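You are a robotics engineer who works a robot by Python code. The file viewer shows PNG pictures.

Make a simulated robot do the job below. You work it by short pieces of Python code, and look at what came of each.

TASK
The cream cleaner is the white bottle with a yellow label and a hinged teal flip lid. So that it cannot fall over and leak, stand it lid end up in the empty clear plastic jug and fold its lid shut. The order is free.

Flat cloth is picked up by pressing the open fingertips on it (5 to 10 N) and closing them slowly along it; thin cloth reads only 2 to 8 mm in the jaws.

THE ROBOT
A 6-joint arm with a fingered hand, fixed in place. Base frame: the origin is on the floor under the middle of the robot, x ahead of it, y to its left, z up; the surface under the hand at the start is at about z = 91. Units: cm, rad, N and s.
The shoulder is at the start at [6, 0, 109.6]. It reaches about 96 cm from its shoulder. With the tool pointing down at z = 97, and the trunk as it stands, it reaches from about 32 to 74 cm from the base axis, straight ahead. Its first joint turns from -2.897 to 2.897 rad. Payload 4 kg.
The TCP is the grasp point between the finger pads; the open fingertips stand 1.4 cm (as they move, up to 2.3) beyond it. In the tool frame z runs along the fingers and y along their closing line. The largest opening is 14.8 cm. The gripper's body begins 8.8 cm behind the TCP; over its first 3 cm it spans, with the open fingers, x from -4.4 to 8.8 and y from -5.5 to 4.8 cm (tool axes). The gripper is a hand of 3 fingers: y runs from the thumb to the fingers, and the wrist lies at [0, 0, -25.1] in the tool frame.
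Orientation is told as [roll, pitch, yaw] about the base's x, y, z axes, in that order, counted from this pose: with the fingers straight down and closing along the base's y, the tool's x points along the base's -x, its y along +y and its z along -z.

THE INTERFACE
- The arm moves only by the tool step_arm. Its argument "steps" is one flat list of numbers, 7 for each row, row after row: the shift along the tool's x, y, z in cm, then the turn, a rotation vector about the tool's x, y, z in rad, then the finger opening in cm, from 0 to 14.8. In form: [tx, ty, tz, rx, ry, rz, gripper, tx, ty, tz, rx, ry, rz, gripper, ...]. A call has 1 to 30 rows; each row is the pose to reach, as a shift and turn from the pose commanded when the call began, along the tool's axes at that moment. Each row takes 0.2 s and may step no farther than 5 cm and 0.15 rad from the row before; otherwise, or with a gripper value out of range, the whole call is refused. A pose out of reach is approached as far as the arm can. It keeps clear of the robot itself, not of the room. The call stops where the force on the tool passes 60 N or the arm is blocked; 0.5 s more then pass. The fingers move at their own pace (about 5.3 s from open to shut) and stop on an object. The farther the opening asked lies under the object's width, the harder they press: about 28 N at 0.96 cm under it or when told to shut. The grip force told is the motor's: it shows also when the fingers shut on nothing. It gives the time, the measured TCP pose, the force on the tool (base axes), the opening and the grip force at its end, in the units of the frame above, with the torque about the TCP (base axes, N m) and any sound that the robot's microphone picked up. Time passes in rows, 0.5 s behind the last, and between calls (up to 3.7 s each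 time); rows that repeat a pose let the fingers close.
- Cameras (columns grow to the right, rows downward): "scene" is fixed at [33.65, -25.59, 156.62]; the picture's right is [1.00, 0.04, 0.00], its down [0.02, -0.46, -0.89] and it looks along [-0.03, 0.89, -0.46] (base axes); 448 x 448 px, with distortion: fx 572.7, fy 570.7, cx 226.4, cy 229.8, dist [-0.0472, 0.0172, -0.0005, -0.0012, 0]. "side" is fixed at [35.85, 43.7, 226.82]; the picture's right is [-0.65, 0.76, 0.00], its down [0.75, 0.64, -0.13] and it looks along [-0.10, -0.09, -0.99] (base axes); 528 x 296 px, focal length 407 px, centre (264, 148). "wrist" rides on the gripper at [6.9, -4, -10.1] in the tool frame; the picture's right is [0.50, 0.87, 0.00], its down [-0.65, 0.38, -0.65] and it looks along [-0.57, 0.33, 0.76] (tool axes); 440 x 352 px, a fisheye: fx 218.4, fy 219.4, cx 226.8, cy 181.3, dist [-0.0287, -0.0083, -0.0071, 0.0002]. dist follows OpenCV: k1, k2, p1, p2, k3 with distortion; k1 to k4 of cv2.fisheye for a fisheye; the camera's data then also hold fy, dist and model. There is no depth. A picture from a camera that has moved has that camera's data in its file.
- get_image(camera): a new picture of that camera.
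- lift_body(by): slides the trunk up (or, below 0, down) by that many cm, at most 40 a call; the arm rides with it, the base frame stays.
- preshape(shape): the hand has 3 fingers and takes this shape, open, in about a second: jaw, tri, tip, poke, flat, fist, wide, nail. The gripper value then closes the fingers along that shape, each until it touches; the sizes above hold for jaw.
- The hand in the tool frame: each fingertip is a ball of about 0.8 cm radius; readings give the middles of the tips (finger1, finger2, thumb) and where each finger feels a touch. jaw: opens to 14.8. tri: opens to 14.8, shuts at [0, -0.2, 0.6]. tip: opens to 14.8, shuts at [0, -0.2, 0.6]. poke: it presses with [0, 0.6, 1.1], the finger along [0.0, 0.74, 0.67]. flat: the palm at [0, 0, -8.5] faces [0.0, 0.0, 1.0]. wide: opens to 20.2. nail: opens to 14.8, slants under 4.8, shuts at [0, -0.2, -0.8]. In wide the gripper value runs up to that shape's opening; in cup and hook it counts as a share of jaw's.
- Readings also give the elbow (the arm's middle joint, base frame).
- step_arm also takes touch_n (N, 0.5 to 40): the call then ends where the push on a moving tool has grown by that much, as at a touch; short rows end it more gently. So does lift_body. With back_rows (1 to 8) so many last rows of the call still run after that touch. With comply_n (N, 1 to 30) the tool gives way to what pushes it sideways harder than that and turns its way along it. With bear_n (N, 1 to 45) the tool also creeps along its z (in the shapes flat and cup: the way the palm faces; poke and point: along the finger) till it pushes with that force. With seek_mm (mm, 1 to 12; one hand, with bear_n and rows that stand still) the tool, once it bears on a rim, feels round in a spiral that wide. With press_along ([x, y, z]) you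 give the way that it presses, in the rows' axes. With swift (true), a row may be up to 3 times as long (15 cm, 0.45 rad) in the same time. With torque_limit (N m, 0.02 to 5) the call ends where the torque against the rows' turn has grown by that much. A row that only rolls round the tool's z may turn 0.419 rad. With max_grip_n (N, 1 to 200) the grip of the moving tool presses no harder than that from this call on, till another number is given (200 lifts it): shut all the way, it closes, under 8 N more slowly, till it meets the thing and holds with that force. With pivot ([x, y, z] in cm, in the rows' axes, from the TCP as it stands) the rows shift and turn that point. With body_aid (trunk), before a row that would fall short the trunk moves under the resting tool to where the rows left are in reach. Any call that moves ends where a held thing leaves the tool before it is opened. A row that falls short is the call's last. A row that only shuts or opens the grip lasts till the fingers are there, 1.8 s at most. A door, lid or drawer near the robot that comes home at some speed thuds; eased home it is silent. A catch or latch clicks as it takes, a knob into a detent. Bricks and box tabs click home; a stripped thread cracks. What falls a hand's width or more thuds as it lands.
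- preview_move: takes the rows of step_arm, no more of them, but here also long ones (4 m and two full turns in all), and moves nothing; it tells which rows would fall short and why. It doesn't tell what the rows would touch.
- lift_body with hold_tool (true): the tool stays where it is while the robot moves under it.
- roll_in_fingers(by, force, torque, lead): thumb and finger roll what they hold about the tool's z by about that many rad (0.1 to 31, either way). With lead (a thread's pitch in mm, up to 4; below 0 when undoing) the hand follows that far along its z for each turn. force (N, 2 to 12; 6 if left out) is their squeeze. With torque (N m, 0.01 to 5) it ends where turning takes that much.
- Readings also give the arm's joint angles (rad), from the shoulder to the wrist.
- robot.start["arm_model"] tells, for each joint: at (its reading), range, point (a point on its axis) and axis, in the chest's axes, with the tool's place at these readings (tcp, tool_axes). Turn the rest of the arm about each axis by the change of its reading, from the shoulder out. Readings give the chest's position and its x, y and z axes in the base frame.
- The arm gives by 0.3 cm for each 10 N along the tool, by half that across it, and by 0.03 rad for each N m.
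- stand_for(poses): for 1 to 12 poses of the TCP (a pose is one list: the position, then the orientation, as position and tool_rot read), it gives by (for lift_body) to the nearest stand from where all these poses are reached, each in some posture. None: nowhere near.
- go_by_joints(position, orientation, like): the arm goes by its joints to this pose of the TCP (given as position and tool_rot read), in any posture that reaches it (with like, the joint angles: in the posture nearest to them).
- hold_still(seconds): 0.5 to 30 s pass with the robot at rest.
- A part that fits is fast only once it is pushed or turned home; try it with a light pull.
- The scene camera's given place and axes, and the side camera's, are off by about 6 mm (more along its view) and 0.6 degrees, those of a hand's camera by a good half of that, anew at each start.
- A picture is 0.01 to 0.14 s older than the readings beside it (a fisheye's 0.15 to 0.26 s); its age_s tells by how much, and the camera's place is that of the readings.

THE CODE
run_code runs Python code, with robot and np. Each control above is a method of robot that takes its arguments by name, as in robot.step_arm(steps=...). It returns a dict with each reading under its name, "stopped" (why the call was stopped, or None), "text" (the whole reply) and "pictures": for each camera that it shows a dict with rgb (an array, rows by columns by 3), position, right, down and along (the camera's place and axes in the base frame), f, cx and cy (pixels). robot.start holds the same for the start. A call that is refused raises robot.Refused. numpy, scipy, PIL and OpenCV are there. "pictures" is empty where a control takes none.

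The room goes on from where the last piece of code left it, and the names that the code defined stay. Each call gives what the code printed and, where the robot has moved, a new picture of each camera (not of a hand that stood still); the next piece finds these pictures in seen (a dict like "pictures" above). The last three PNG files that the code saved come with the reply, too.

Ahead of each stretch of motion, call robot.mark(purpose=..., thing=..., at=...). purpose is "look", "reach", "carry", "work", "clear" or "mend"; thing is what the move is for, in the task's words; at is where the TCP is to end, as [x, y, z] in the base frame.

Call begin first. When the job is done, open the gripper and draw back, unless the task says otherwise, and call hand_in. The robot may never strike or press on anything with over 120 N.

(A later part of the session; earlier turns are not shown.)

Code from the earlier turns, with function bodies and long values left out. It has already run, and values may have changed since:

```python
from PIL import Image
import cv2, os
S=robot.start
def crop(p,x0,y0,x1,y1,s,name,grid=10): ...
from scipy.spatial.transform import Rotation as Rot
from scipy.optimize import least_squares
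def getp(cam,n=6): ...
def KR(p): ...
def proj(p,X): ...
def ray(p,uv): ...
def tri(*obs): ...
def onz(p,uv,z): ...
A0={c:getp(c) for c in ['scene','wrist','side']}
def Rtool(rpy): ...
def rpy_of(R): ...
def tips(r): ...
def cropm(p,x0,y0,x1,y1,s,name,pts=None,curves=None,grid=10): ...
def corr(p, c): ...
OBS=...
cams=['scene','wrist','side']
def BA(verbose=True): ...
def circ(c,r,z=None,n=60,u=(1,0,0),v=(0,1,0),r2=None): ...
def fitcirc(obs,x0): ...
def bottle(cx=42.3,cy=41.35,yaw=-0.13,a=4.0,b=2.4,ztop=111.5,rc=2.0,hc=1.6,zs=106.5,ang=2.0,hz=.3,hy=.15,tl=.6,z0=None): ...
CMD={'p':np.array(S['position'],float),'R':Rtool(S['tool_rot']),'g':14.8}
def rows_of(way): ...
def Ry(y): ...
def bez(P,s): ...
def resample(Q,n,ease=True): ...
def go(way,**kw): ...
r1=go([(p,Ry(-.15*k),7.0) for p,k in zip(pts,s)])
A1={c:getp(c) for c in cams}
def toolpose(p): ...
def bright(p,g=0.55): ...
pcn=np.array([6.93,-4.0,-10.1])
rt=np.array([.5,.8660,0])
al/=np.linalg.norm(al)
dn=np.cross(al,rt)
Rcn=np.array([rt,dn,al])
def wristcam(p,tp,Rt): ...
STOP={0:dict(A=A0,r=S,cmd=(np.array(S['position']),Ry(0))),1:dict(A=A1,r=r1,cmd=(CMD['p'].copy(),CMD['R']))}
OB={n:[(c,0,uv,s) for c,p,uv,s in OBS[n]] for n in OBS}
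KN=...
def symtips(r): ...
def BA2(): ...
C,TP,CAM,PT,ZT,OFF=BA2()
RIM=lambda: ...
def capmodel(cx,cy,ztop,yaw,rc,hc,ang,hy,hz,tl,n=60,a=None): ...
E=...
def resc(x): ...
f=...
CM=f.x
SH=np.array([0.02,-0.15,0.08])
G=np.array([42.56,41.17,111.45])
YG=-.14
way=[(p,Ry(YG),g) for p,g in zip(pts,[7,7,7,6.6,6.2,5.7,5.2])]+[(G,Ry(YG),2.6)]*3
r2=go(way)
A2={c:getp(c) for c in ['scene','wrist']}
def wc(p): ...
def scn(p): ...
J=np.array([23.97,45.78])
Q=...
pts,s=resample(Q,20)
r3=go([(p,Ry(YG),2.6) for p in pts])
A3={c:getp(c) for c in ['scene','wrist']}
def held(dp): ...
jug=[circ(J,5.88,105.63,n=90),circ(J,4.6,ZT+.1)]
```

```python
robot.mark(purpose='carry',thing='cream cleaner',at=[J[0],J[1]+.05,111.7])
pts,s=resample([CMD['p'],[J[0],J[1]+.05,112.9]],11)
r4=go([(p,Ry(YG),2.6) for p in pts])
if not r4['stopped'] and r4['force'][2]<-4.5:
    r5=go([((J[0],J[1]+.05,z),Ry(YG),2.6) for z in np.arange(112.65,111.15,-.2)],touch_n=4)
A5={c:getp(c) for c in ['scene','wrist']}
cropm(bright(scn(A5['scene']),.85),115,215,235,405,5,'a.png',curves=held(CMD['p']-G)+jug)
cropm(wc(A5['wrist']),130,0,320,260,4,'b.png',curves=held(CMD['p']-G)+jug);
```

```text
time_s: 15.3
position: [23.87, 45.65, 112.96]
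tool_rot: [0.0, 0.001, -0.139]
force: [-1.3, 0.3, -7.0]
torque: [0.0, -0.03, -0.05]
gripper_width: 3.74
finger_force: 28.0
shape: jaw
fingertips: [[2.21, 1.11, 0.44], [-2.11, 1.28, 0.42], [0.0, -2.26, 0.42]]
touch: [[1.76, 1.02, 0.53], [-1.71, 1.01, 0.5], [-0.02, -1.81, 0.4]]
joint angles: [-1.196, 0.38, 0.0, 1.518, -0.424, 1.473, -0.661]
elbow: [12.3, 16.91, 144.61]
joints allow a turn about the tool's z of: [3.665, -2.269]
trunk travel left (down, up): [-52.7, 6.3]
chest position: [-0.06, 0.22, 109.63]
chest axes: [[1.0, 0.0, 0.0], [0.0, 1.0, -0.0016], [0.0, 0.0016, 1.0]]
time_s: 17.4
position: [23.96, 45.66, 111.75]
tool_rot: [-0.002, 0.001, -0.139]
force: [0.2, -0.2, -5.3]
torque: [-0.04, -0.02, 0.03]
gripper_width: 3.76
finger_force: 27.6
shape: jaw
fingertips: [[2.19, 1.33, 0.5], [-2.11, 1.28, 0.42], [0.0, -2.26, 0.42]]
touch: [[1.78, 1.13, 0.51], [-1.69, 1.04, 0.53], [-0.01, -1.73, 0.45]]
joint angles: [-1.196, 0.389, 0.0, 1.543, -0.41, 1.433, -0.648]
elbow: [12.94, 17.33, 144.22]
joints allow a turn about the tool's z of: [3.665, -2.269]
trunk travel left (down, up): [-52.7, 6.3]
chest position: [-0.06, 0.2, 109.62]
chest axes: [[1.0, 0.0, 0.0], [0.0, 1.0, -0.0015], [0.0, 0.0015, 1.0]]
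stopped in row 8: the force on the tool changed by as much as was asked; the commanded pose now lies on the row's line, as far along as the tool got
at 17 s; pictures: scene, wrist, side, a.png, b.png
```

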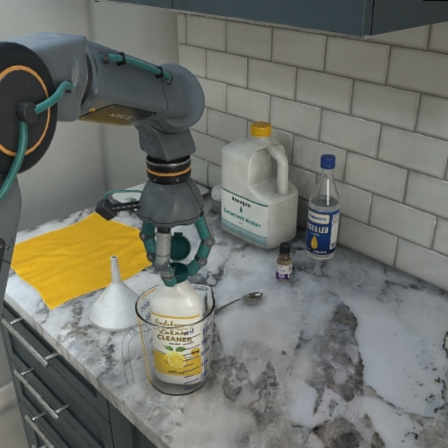

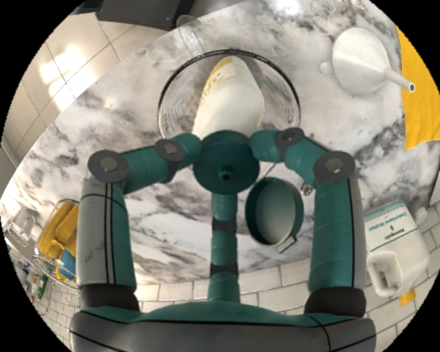

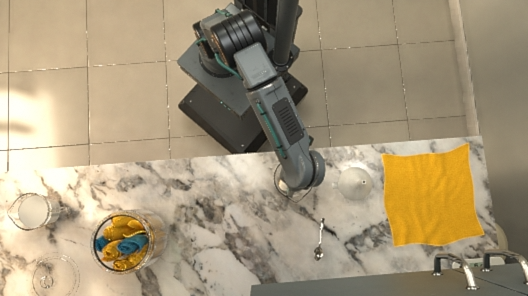

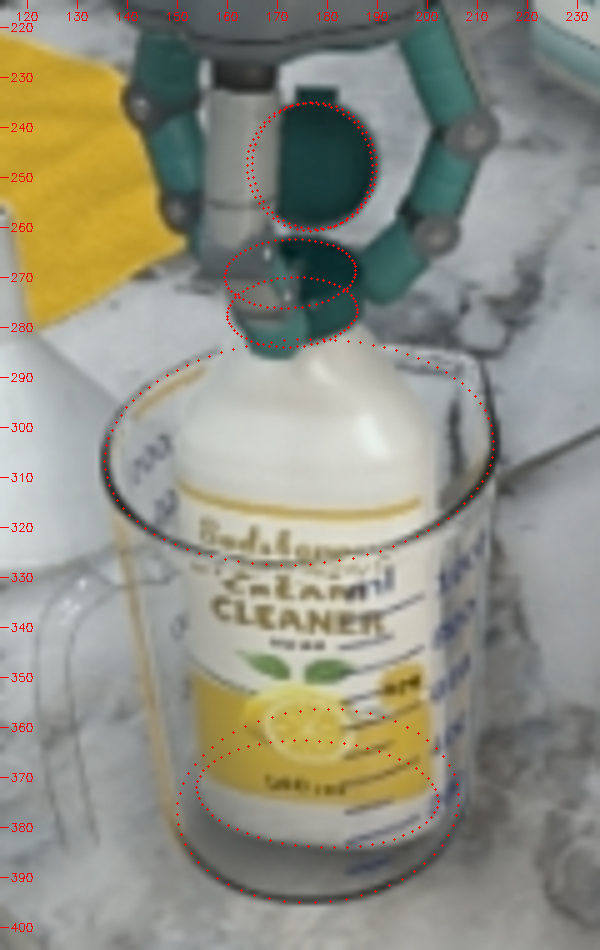

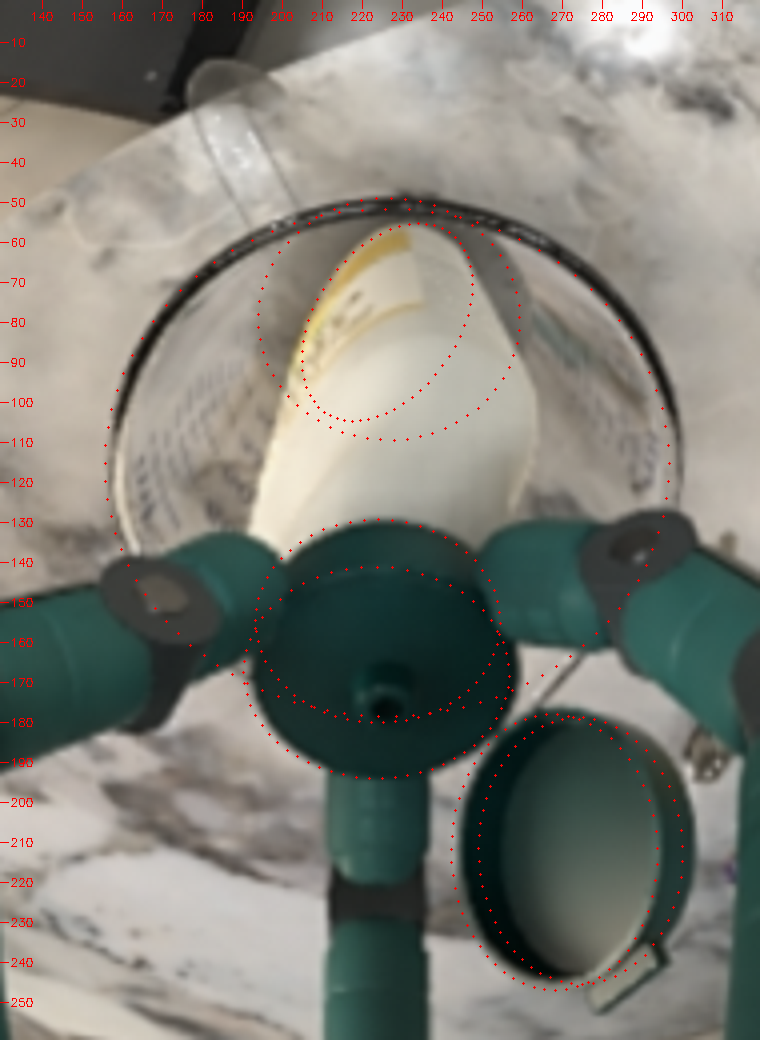

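```python
CMD['p']=np.array([J[0],J[1]+.05-.12,111.72]); CMD['R']=Ry(YG)   # readings run ~0.12 lower in y
W5=wc(A5['wrist']); S5=scn(A5['scene'])
crop(bright(W5,.5),185,120,315,260,7,'a.png')
print(tri((W5,(225.6,176.4)),(S5,(173.5,265.5))))
```

```text
(array([ 24.06,  45.88, 112.34]), [0.05, 0.05])
at 17 s; pictures: a.png
```

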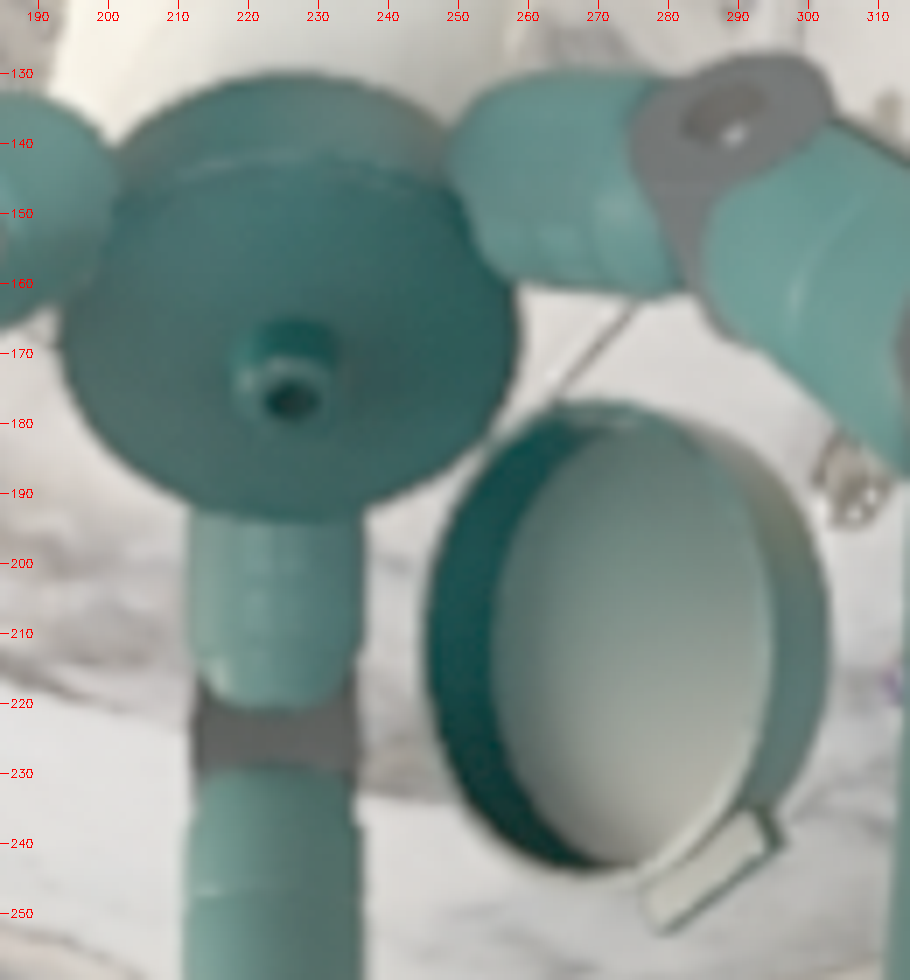

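```python
E5=[(W5,0,[(193,168),(197,180),(208,190),(226,194),(245,189),(255,181),(259,168),(226,142)]),(W5,1,[(226,129.8),(210,134),(241,133.5)]),
    (W5,2,[(270,176.6),(258,180),(249,192),(245.2,210),(248,228),(256,240),(268,244.3),(295.6,211),(292.5,195)]),(W5,3,[(292,183),(299.5,193),(303.4,211),(301,226)])]
def resc2(x):
    r=list(resc(x[:10])); m=x[:10].copy(); m[:4]=x[10:14]; cs=capmodel(*m,n=1500)
    for cam,i,uvs in E5:
        U=proj(cam,cs[i]).astype(np.float32)
        for uv in uvs: r.append(cv2.pointPolygonTest(U.reshape(-1,1,2),uv,True))
    return np.r_[r,(x[12]-x[2]-.27)/.1,(x[13]-x[3])/.02]
f=least_squares(resc2,np.r_[CM,24,45.8,111.85,-.135],jac=lambda x:np.array([(resc2(x+e*.005)-resc2(x-e*.005))/.01 for e in np.eye(14)]).T)
M=f.x[:10].copy(); M[:4]=f.x[10:]; print(dict(zip('cx cy ztop yaw rc hc ang hy hz tl'.split(),M.round(3).tolist())),np.abs(f.fun).max())
U_=np.array([np.cos(M[3]),np.sin(M[3]),0]);V_=np.array([-np.sin(M[3]),np.cos(M[3]),0]);Z_=np.array([0,0,1.]); CAP=M[:3].copy()
def fingerpts(p,R,g):
    r=g/2+.8; sl=np.interp(g,[3.8,7,14.8],[.8,.55,0])
    pr=np.array([[r,.6],[r+2.3*np.sin(sl),.6-2.3*np.cos(sl)],[6.3,-4.3],[4,-8.8]])
    pr=np.concatenate([np.linspace(pr[i],pr[i+1],8) for i in range(3)])
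    return [p+np.c_[pr[:,0]*d[0],pr[:,0]*d[1],pr[:,1]]@R.T for d in ((.866,.5),(-.866,.5),(0,-1))]
def lidpts(a=None):
    cs=capmodel(*M,a=a); out=[]
    for c in cs[2:]:
        m=c[:-1].mean(0); out+=[m+(c-m)*k for k in (1,.8,.6,.4,.2)]
    out.append(cs[2][:-1].mean(0)+(cs[2][12:19]-cs[2][:-1].mean(0))*1.25)
    return np.concatenate(out),np.concatenate(cs[:2])
from scipy.spatial.distance import cdist
YF=M[3]-np.pi/3; GF=7.0; RF=GF/2+.8
def tcp_for_ball(v,z): return CAP+V_*(v-RF)+Z_*(z+.57)
def ball(a,s=3.0,rb=.8):
    k=M[9]-M[8]+rb
    return M[4]+M[7]-s*np.cos(a)+k*np.sin(a), M[8]+s*np.sin(a)+k*np.cos(a)
print([ (int(np.degrees(a)),np.round(ball(a),2)) for a in (M[6],1.57,1.05,.52,0)])
p0=CMD['p']-Z_*.15
rel=[(p0,Ry(YG),2.6),(p0,Ry(YG),7.0)]
pe=tcp_for_ball(5.6,2.2)
for t in np.arange(1,11)/10:
    sp=1-(1-t)**2; sy=t*t*(3-2*t)*.6+.4*t
    rel.append((p0+(pe-p0)*sp+V_*.35*np.sin(np.pi*t)-U_*.5*np.sin(np.pi*t),Ry(YG+(YF-YG)*sy),GF))
L,Cp=lidpts()
for p,R,g in rel[1:]:
    F=fingerpts(p,R,g); print(p.round(2),round(rpy_of(R)[2],2),[round(cdist(x,L).min()-.9,2) for x in F],[round(cdist(x,Cp).min()-.9,2) for x in F])
cropm(bright(W5,.5),185,120,315,260,6,'a.png',curves=capmodel(*M));
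```

```text
{'cx': 23.933, 'cy': 45.844, 'ztop': 111.859, 'yaw': -0.12, 'rc': 1.905, 'hc': 1.334, 'ang': 1.983, 'hy': 0.071, 'hz': 0.134, 'tl': 0.733} 1.5297405426638586
[(113, array([4.46, 2.32])), (89, array([3.37, 3.14])), (60, array([1.7 , 3.43])), (29, array([0.07, 2.84])), (0, array([-1.02,  1.53]))]
[ 23.97  45.71 111.57] -0.14 [np.float64(1.73), np.float64(1.95), np.float64(5.51)] [np.float64(1.43), np.float64(1.52), np.float64(1.66)]
[ 23.85  46.11 112.15] -0.2 [np.float64(1.41), np.float64(1.64), np.float64(5.05)] [np.float64(1.75), np.float64(1.53), np.float64(1.28)]
[ 23.75  46.46 112.67] -0.29 [np.float64(1.12), np.float64(1.41), np.float64(4.68)] [np.float64(2.09), np.float64(1.52), np.float64(0.99)]
[ 23.66  46.77 113.13] -0.4 [np.float64(0.94), np.float64(1.28), np.float64(4.37)] [np.float64(2.47), np.float64(1.55), np.float64(0.93)]
[ 23.61  47.01 113.53] -0.52 [np.float64(0.9), np.float64(1.28), np.float64(4.1)] [np.float64(2.83), np.float64(1.59), np.float64(1.06)]
[ 23.6   47.19 113.86] -0.65 [np.float64(0.95), np.float64(1.41), np.float64(3.85)] [np.float64(3.12), np.float64(1.63), np.float64(1.3)]
[ 23.64  47.29 114.14] -0.79 [np.float64(1.04), np.float64(1.66), np.float64(3.62)] [np.float64(3.32), np.float64(1.69), np.float64(1.56)]
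[ 23.71  47.34 114.35] -0.91 [np.float64(1.13), np.float64(1.98), np.float64(3.4)] [np.float64(3.44), np.float64(1.75), np.float64(1.78)]
[ 23.82  47.32 114.51] -1.02 [np.float64(1.15), np.float64(2.33), np.float64(3.21)] [np.float64(3.48), np.float64(1.83), np.float64(1.93)]
[ 23.95  47.25 114.6 ] -1.11 [np.float64(1.1), np.float64(2.66), np.float64(3.05)] [np.float64(3.46), np.float64(1.91), np.float64(2.01)]
[ 24.09  47.13 114.63] -1.17 [np.float64(1.02), np.float64(2.94), np.float64(2.95)] [np.float64(3.39), np.float64(1.99), np.float64(2.0)]
at 17 s; pictures: a.png
```

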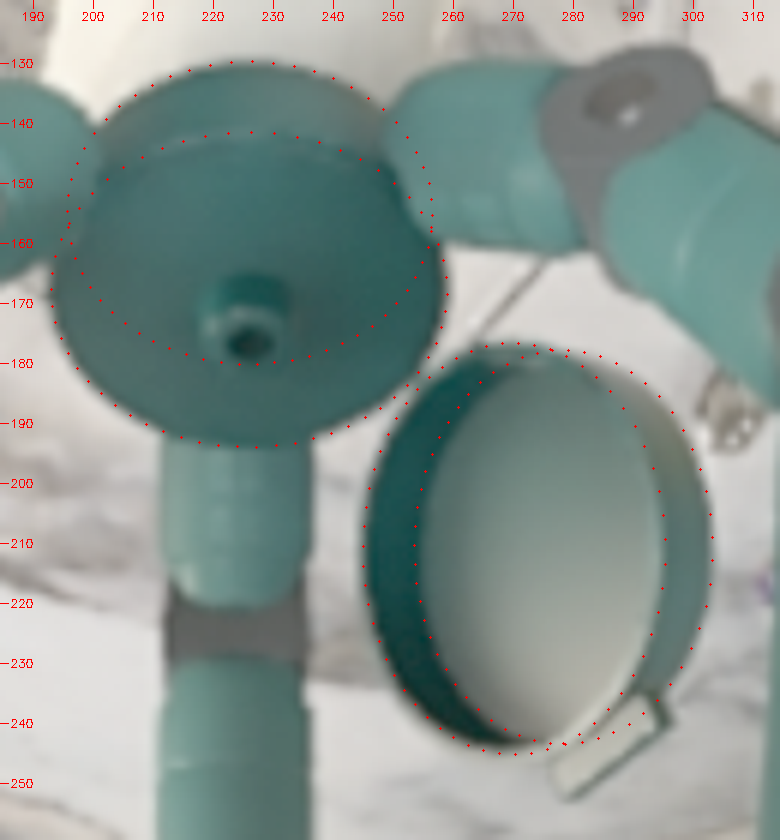

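```python
robot.mark(purpose='clear',thing='cream cleaner',at=list(p0))
r6=go(rel[:2])
assert r6['gripper_width']>6.5
robot.mark(purpose='reach',thing='flip lid of the cream cleaner',at=list(pe))
r7=go(rel[2:])
A7={c:getp(c) for c in ['scene','wrist']}
def show(A,a=None):
    cs=capmodel(*M,a=a); T=CMD['p']+np.array([[RF*.866,RF*.5,.57]])@CMD['R'].T
    cropm(bright(scn(A['scene']),.7),125,195,235,335,7,'a.png',T,curves=cs+jug)
    cropm(bright(wc(A['wrist']),.6),140,40,340,240,5,'b.png',T,curves=cs+jug)
show(A7)
```

```text
time_s: 18.8
position: [23.9, 45.53, 111.48]
tool_rot: [0.0, 0.001, -0.139]
force: [-0.4, 0.5, 0.7]
torque: [-0.01, 0.04, -0.01]
gripper_width: 7.15
finger_force: 0.0
shape: jaw
fingertips: [[3.66, 2.2, 0.63], [-3.73, 2.18, 0.62], [-0.01, -4.29, 0.48]]
joint angles: [-1.196, 0.391, 0.0, 1.546, -0.407, 1.426, -0.646]
elbow: [12.85, 17.29, 144.33]
joints allow a turn about the tool's z of: [3.665, -2.269]
trunk travel left (down, up): [-52.7, 6.3]
chest position: [-0.07, 0.15, 109.59]
chest axes: [[1.0, 0.0, 0.0002], [0.0, 1.0, -0.0013], [-0.0002, 0.0013, 1.0]]
time_s: 21.4
position: [23.99, 46.95, 114.58]
tool_rot: [-0.004, 0.004, -1.169]
force: [0.2, -1.7, -0.4]
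torque: [-0.01, -0.01, -0.01]
gripper_width: 7.06
finger_force: 0.2
shape: jaw
fingertips: [[3.66, 2.2, 0.63], [-3.73, 2.18, 0.62], [-0.08, -4.3, 0.63]]
joint angles: [-1.201, 0.41, 0.0, 1.417, -0.457, 1.566, 0.335]
elbow: [12.87, 17.73, 143.97]
joints allow a turn about the tool's z of: [2.618, -3.316]
trunk travel left (down, up): [-52.7, 6.3]
chest position: [-0.07, 0.15, 109.59]
chest axes: [[1.0, 0.0, 0.0002], [0.0, 1.0, -0.0013], [-0.0002, 0.0013, 1.0]]
at 21 s; pictures: scene, wrist, side, a.png, b.png
```

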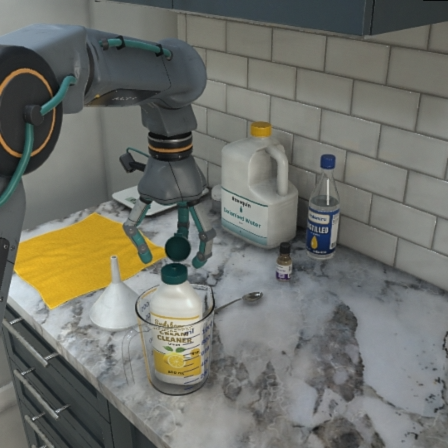

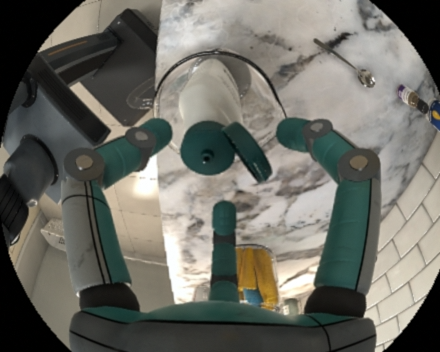

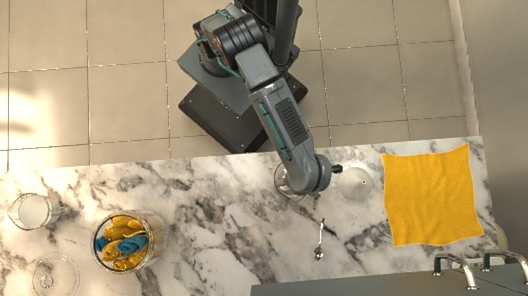

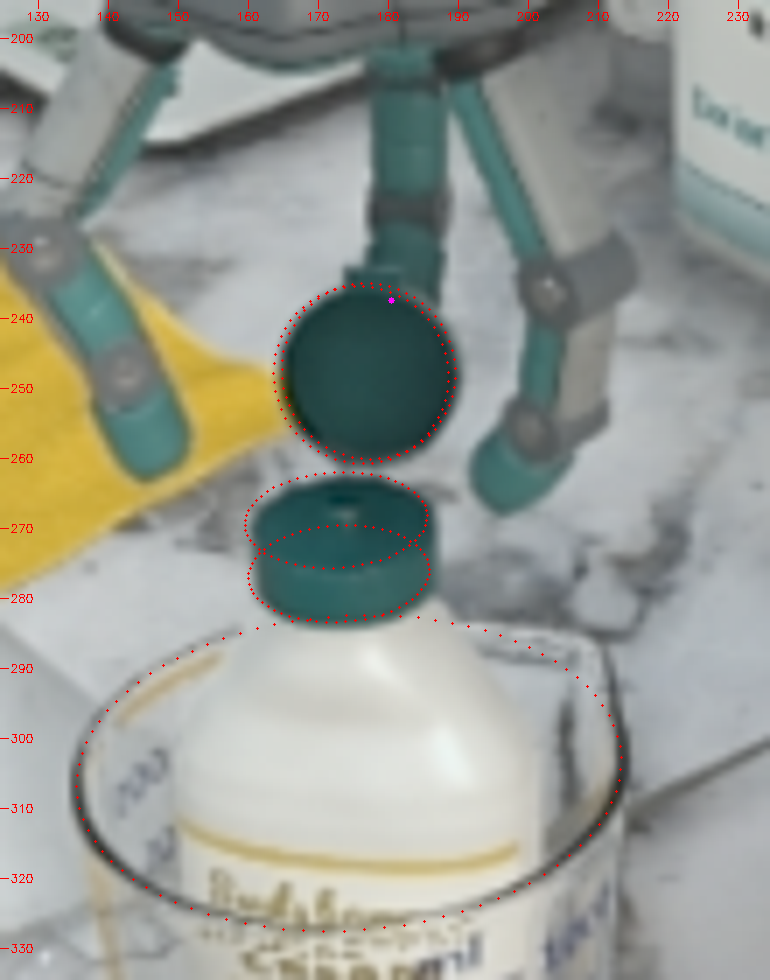

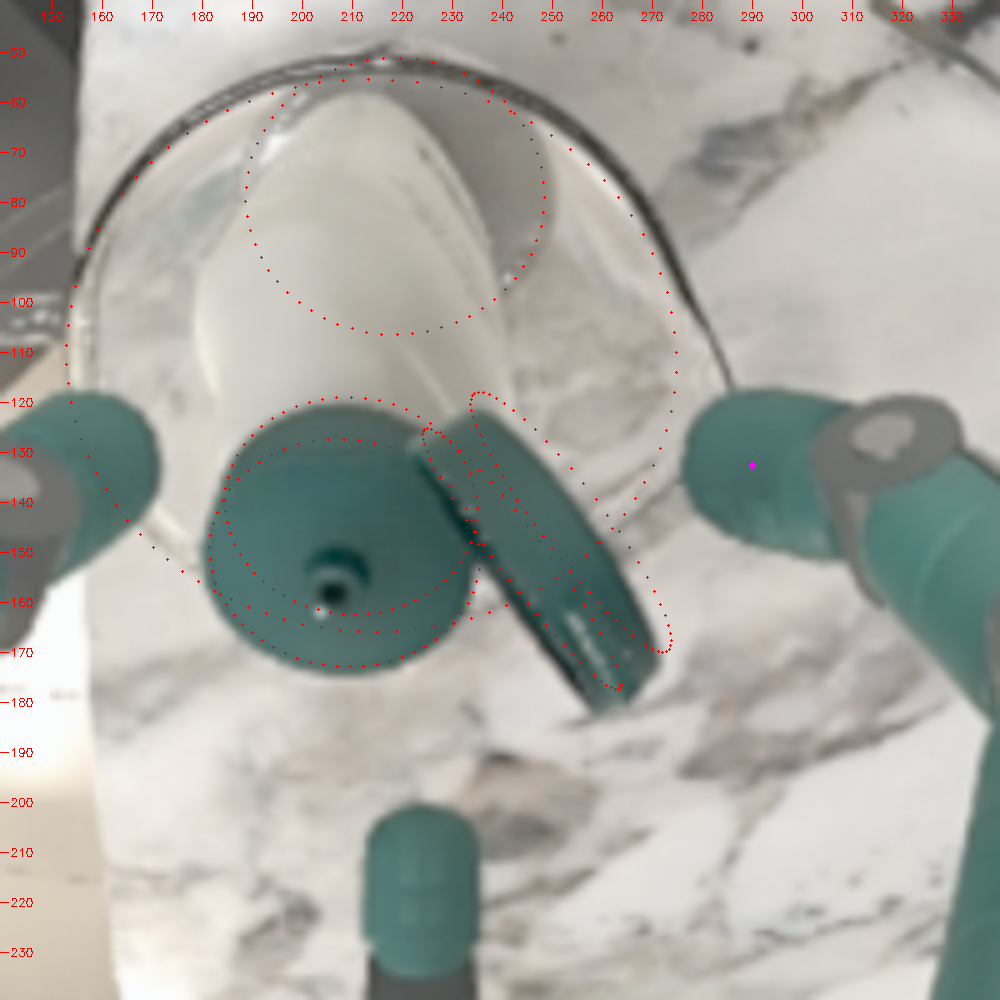

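```python
M[0]+=.08; M[1]-=.07; CAP=M[:3].copy()
angs=np.radians([113,106,98,90,81,72,63,54,46,40])
way=[(tcp_for_ball(5.05,2.22),Ry(YF),GF)]+[(tcp_for_ball(*ball(a)),Ry(YF),GF) for a in angs]
robot.mark(purpose='work',thing='flip lid of the cream cleaner',at=list(tcp_for_ball(*ball(0))))
r8=go(way,touch_n=4)
A8={c:getp(c) for c in ['scene','wrist']}
show(A8,angs[-1])
```

```text
time_s: 24.1
position: [23.38, 42.08, 115.56]
tool_rot: [-0.004, 0.004, -1.169]
force: [0.5, 0.6, -0.6]
torque: [0.02, -0.01, 0.0]
gripper_width: 7.06
finger_force: 0.1
shape: jaw
fingertips: [[3.66, 2.2, 0.63], [-3.73, 2.18, 0.62], [-0.08, -4.3, 0.63]]
joint angles: [-1.175, 0.281, 0.0, 1.588, -0.438, 1.511, 0.33]
elbow: [11.73, 13.3, 146.49]
joints allow a turn about the tool's z of: [2.618, -3.316]
trunk travel left (down, up): [-52.7, 6.3]
chest position: [-0.07, 0.13, 109.59]
chest axes: [[1.0, 0.0, 0.0002], [0.0, 1.0, -0.0011], [-0.0002, 0.0011, 1.0]]
at 24 s; pictures: scene, wrist, side, a.png, b.png
```

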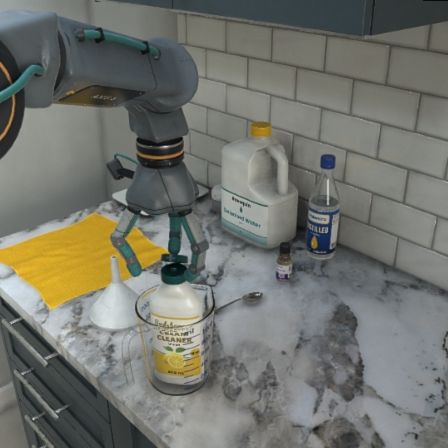

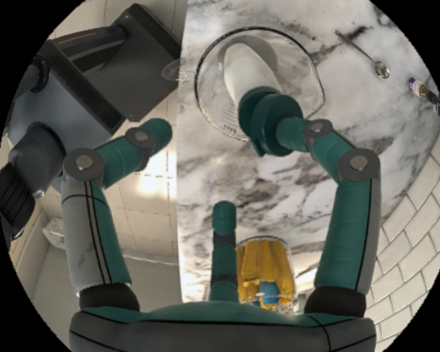

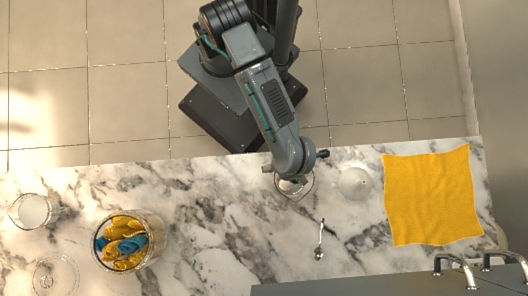

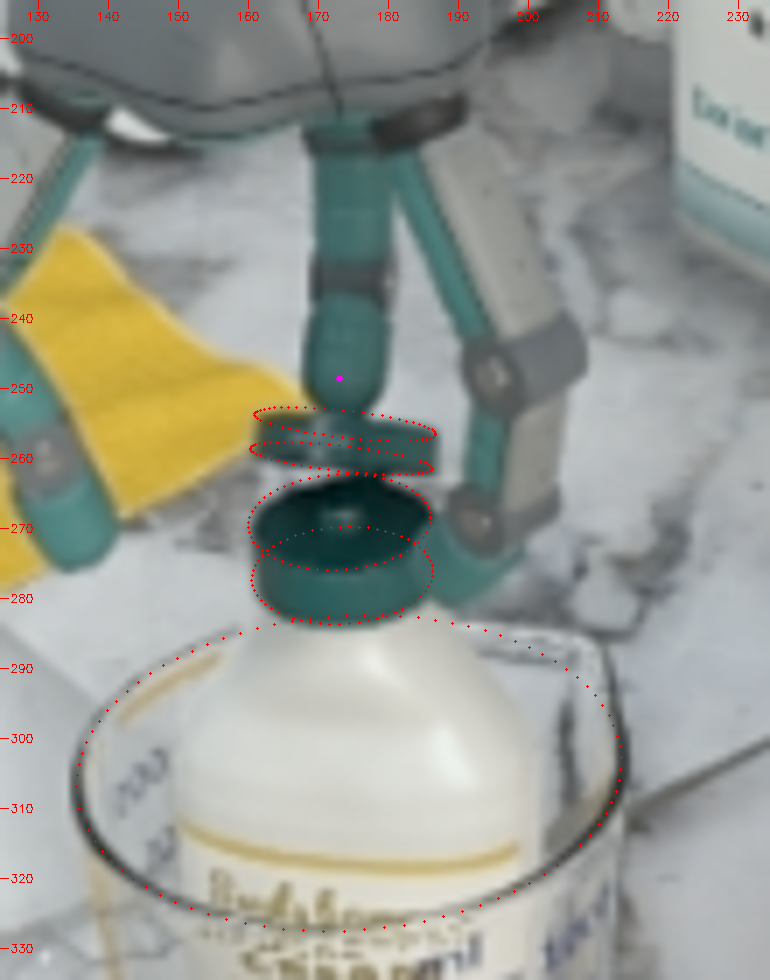

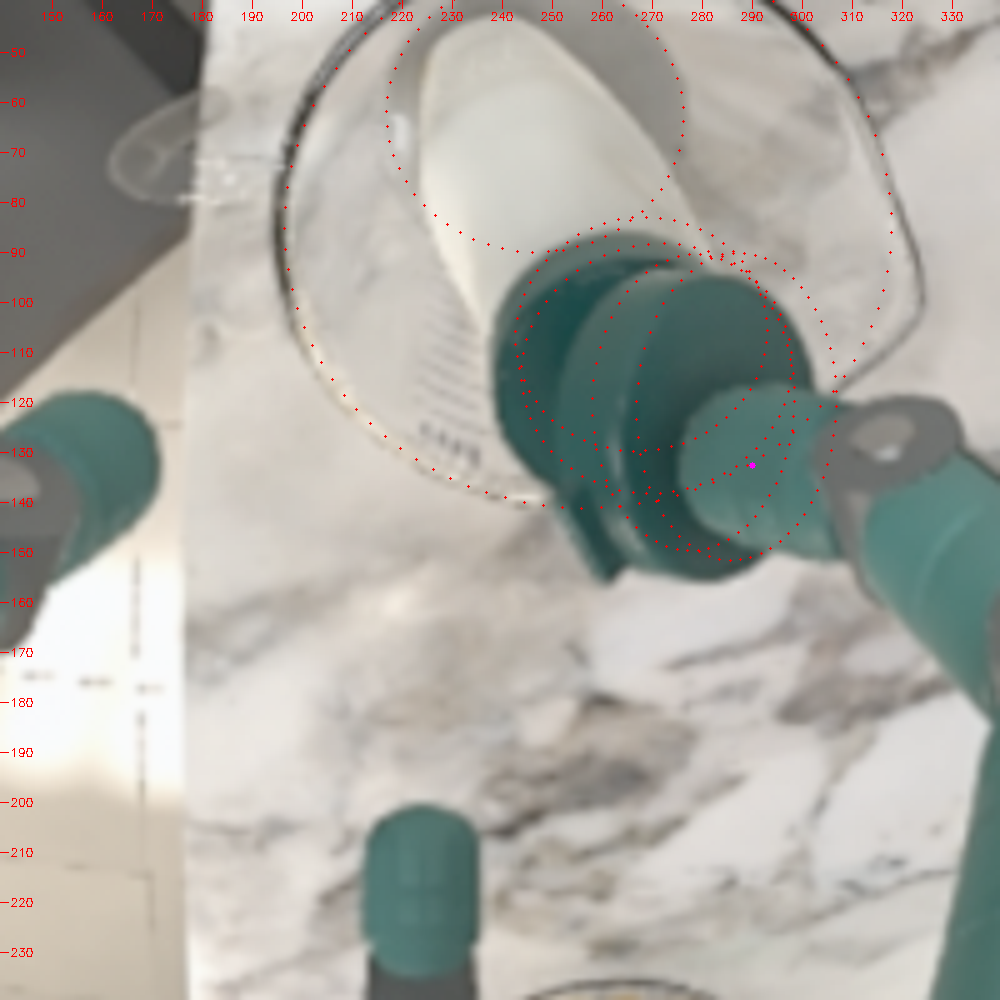

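```python
way=[(tcp_for_ball(*ball(a)),Ry(YF),GF) for a in np.radians([32,24,17,11,6])]
vb=ball(np.radians(3))[0]
way+=[(tcp_for_ball(vb,z),Ry(YF),GF) for z in np.arange(1.6,.35,-.17)]
robot.mark(purpose='work',thing='flip lid of the cream cleaner',at=list(tcp_for_ball(vb,1.3)))
r9=go(way,touch_n=18)
A9={c:getp(c) for c in ['scene','wrist']}
CMD['R']=Ry(YF)
show(A9,0)
```

```text
time_s: 27.2
position: [23.24, 40.71, 114.38]
tool_rot: [0.017, 0.02, -1.169]
force: [1.1, -0.4, 6.6]
torque: [0.32, -0.01, 0.02]
gripper_width: 6.95
finger_force: 0.0
shape: jaw
fingertips: [[3.7, 2.06, 0.76], [-3.73, 2.18, 0.62], [-0.08, -4.3, 0.63]]
touch: [[3.8, 2.07, 1.55], -, -]
joint angles: [-1.164, 0.236, 0.0, 1.689, -0.396, 1.407, 0.36]
elbow: [11.17, 11.62, 146.97]
joints allow a turn about the tool's z of: [2.618, -3.316]
trunk travel left (down, up): [-52.8, 6.2]
chest position: [-0.09, 0.1, 109.58]
chest axes: [[1.0, 0.0, 0.0004], [0.0, 1.0, -0.0008], [-0.0004, 0.0008, 1.0]]
heard: click
stopped in row 13: the force on the tool changed by as much as was asked; the commanded pose now lies on the row's line, as far along as the tool got
at 27 s; pictures: scene, wrist, side, a.png, b.png
```

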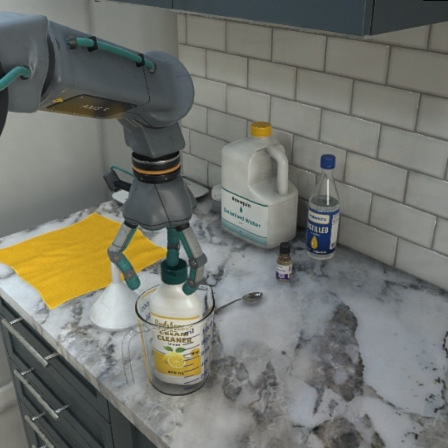

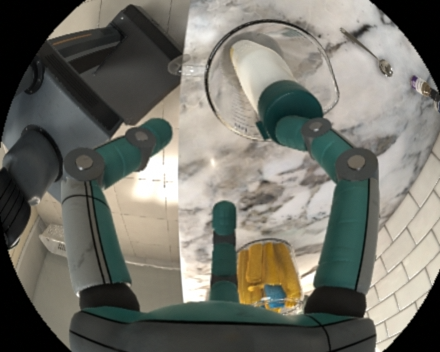

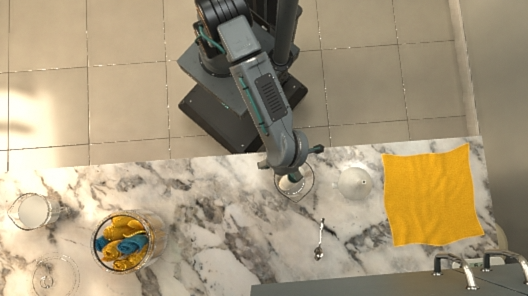

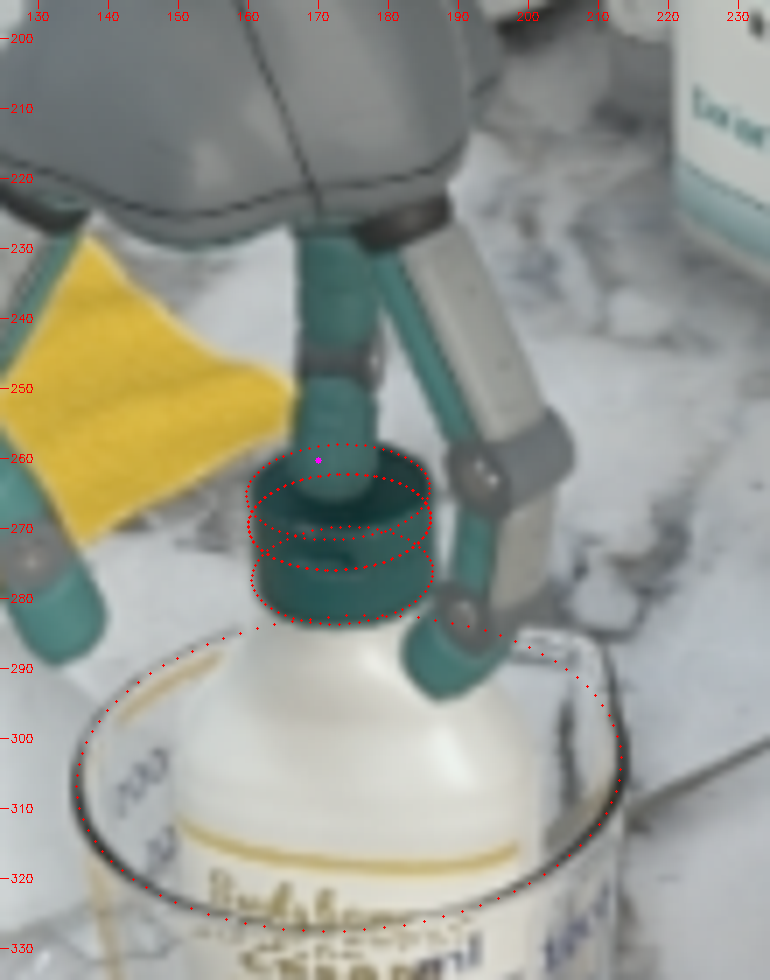

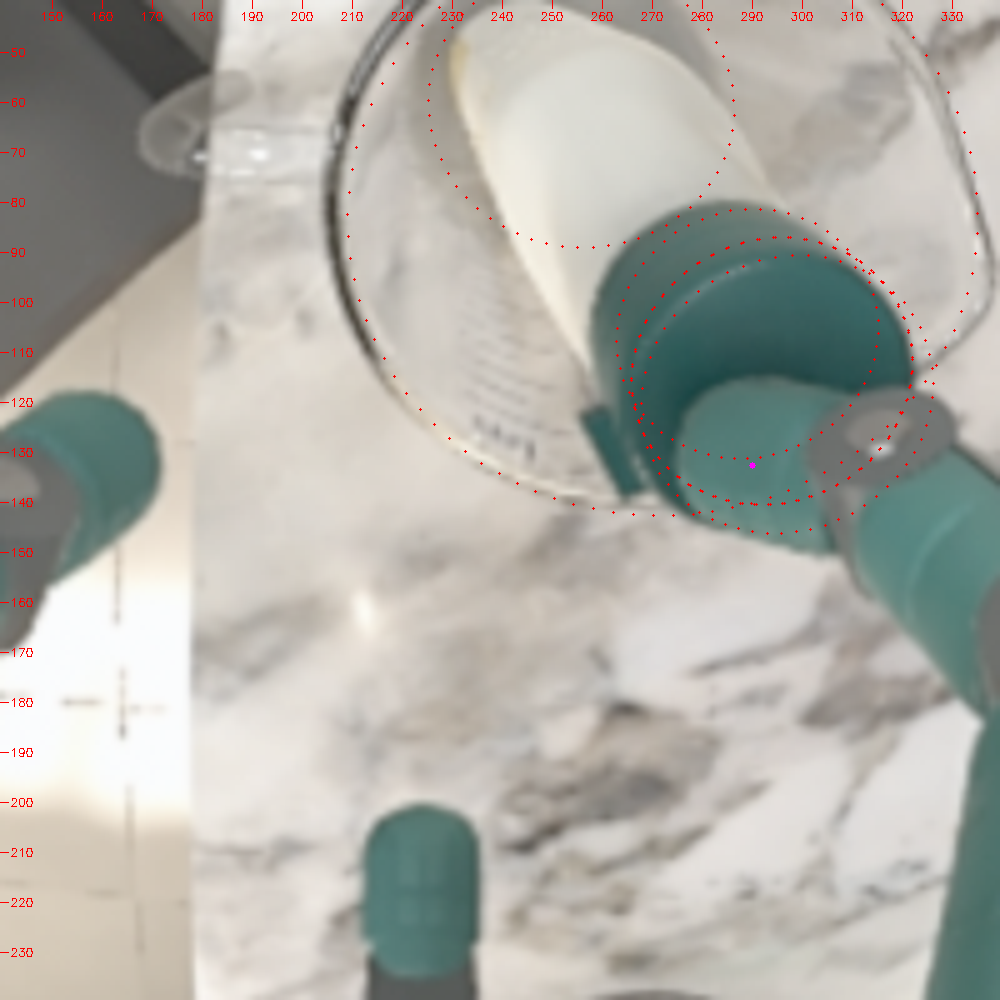

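```python
p=CMD['p'].copy(); pe=p+np.array([0,-3,16])
Q=[bez([p,p+[0,0,8],pe],s) for s in np.linspace(0,1,100)]
pts,s=resample(Q,14)
robot.mark(purpose='clear',thing='cream cleaner',at=list(pe))
r10=go([(q,Ry(YF),GF if i<2 else 14.8) for i,q in enumerate(pts)])
A10={c:getp(c) for c in cams}
a=cropm(bright(scn(A10['scene']),.6),150,245,200,295,10,None,curves=capmodel(*M,a=0)[1::2]); b=crop(bright(A10['scene'],.6),150,245,200,295,10,None)
Image.fromarray(np.hstack([a,b])).save('a.png')
Image.fromarray(np.hstack([crop(A0['scene'],0,110,360,420,2,None,0),crop(A10['scene'],0,110,360,420,2,None,0)])).save('b.png')
crop(bright(A10['wrist'],.7),205,10,305,110,8,'c.png');
```

```text
time_s: 30.5
position: [23.28, 37.63, 130.02]
tool_rot: [-0.001, -0.001, -1.169]
force: [-1.0, -0.6, -0.1]
torque: [0.0, 0.0, -0.03]
gripper_width: 14.73
finger_force: 0.0
shape: jaw
fingertips: [[7.04, 4.11, 0.67], [-7.06, 4.14, 0.62], [0.03, -8.16, 0.56]]
joint angles: [-1.138, 0.182, 0.0, 1.262, -0.717, 2.1, 0.019]
elbow: [10.58, 9.75, 147.49]
joints allow a turn about the tool's z of: [2.967, -2.967]
trunk travel left (down, up): [-52.8, 6.2]
chest position: [-0.08, 0.13, 109.59]
chest axes: [[1.0, 0.0, 0.0002], [0.0, 1.0, -0.0011], [-0.0002, 0.0011, 1.0]]
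at 30 s; pictures: scene, wrist, side, a.png, b.png, c.png
```

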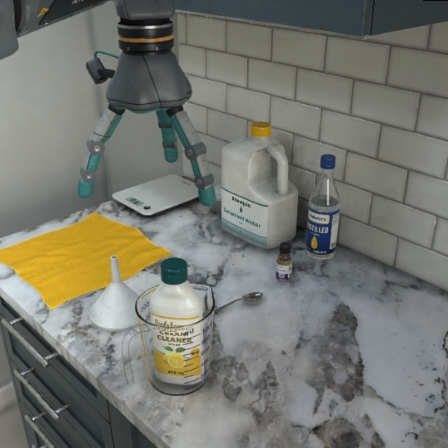

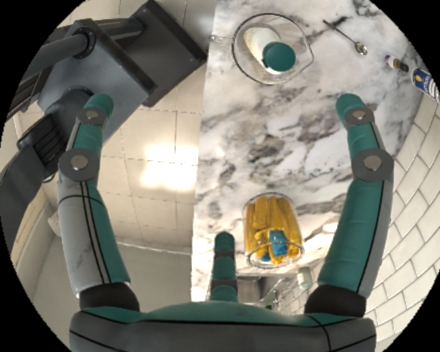

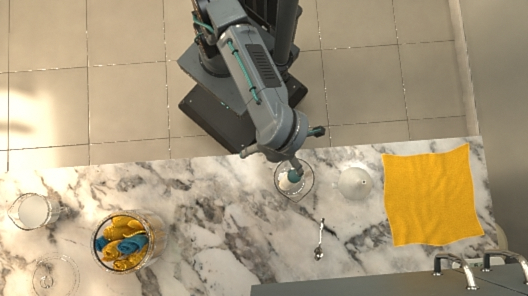

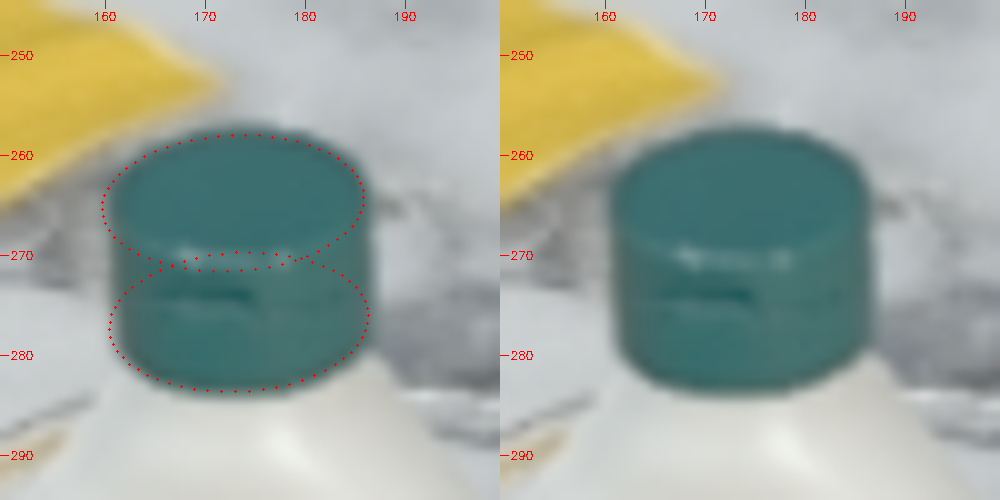

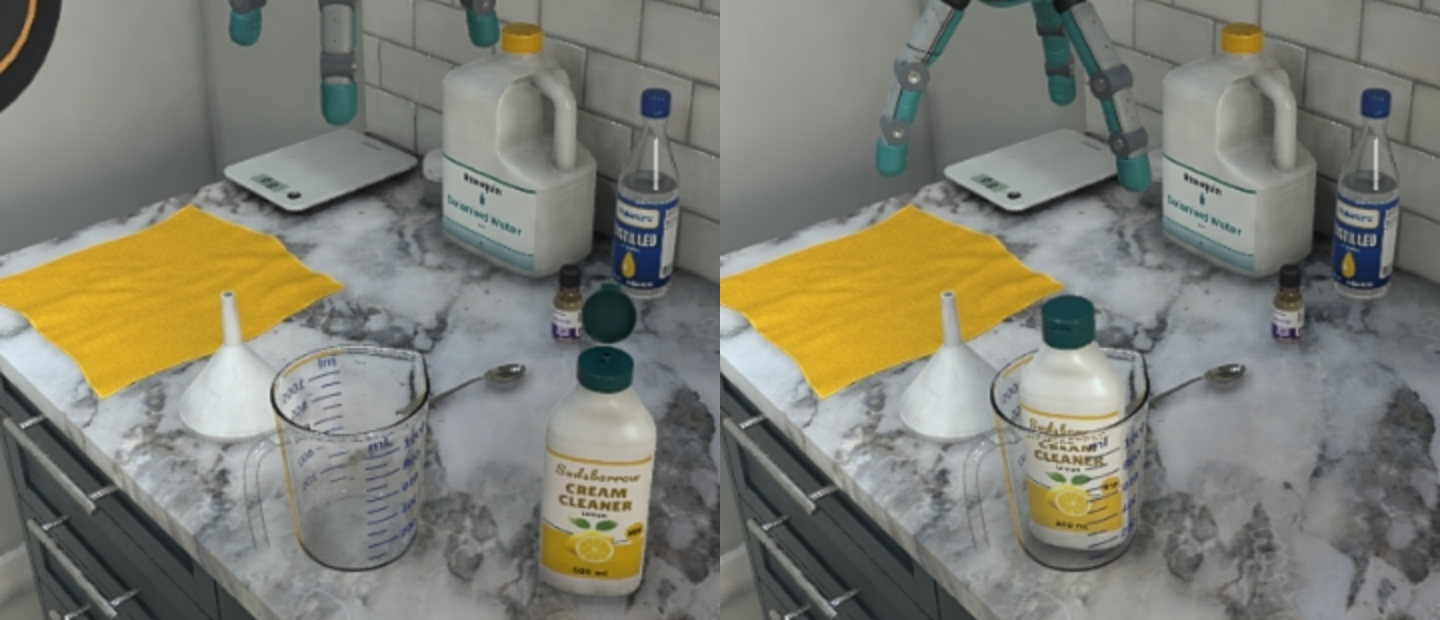

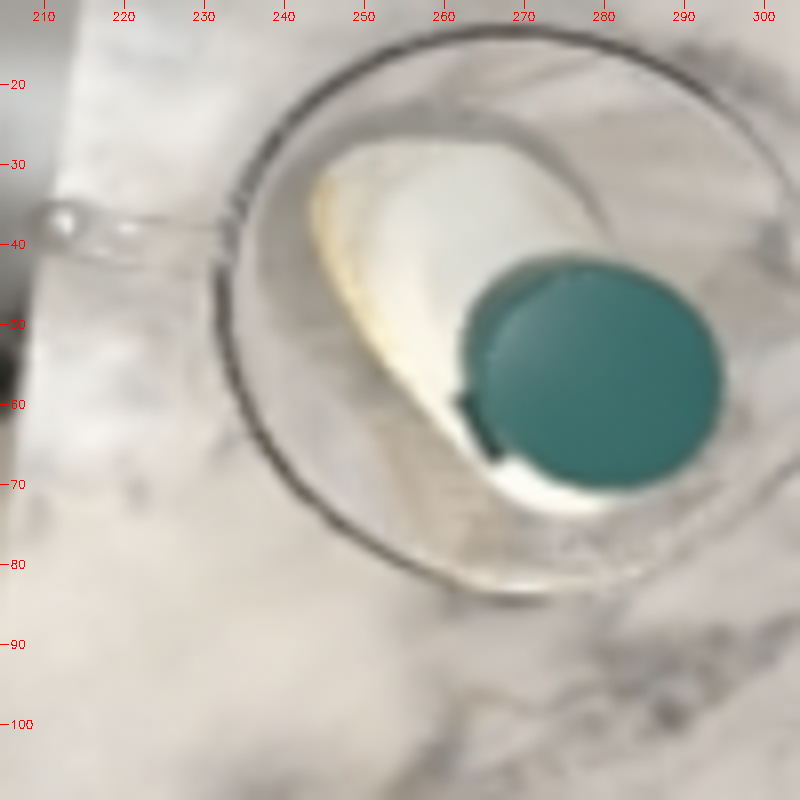

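Request:
hand_in()

```text
Handed in.
```

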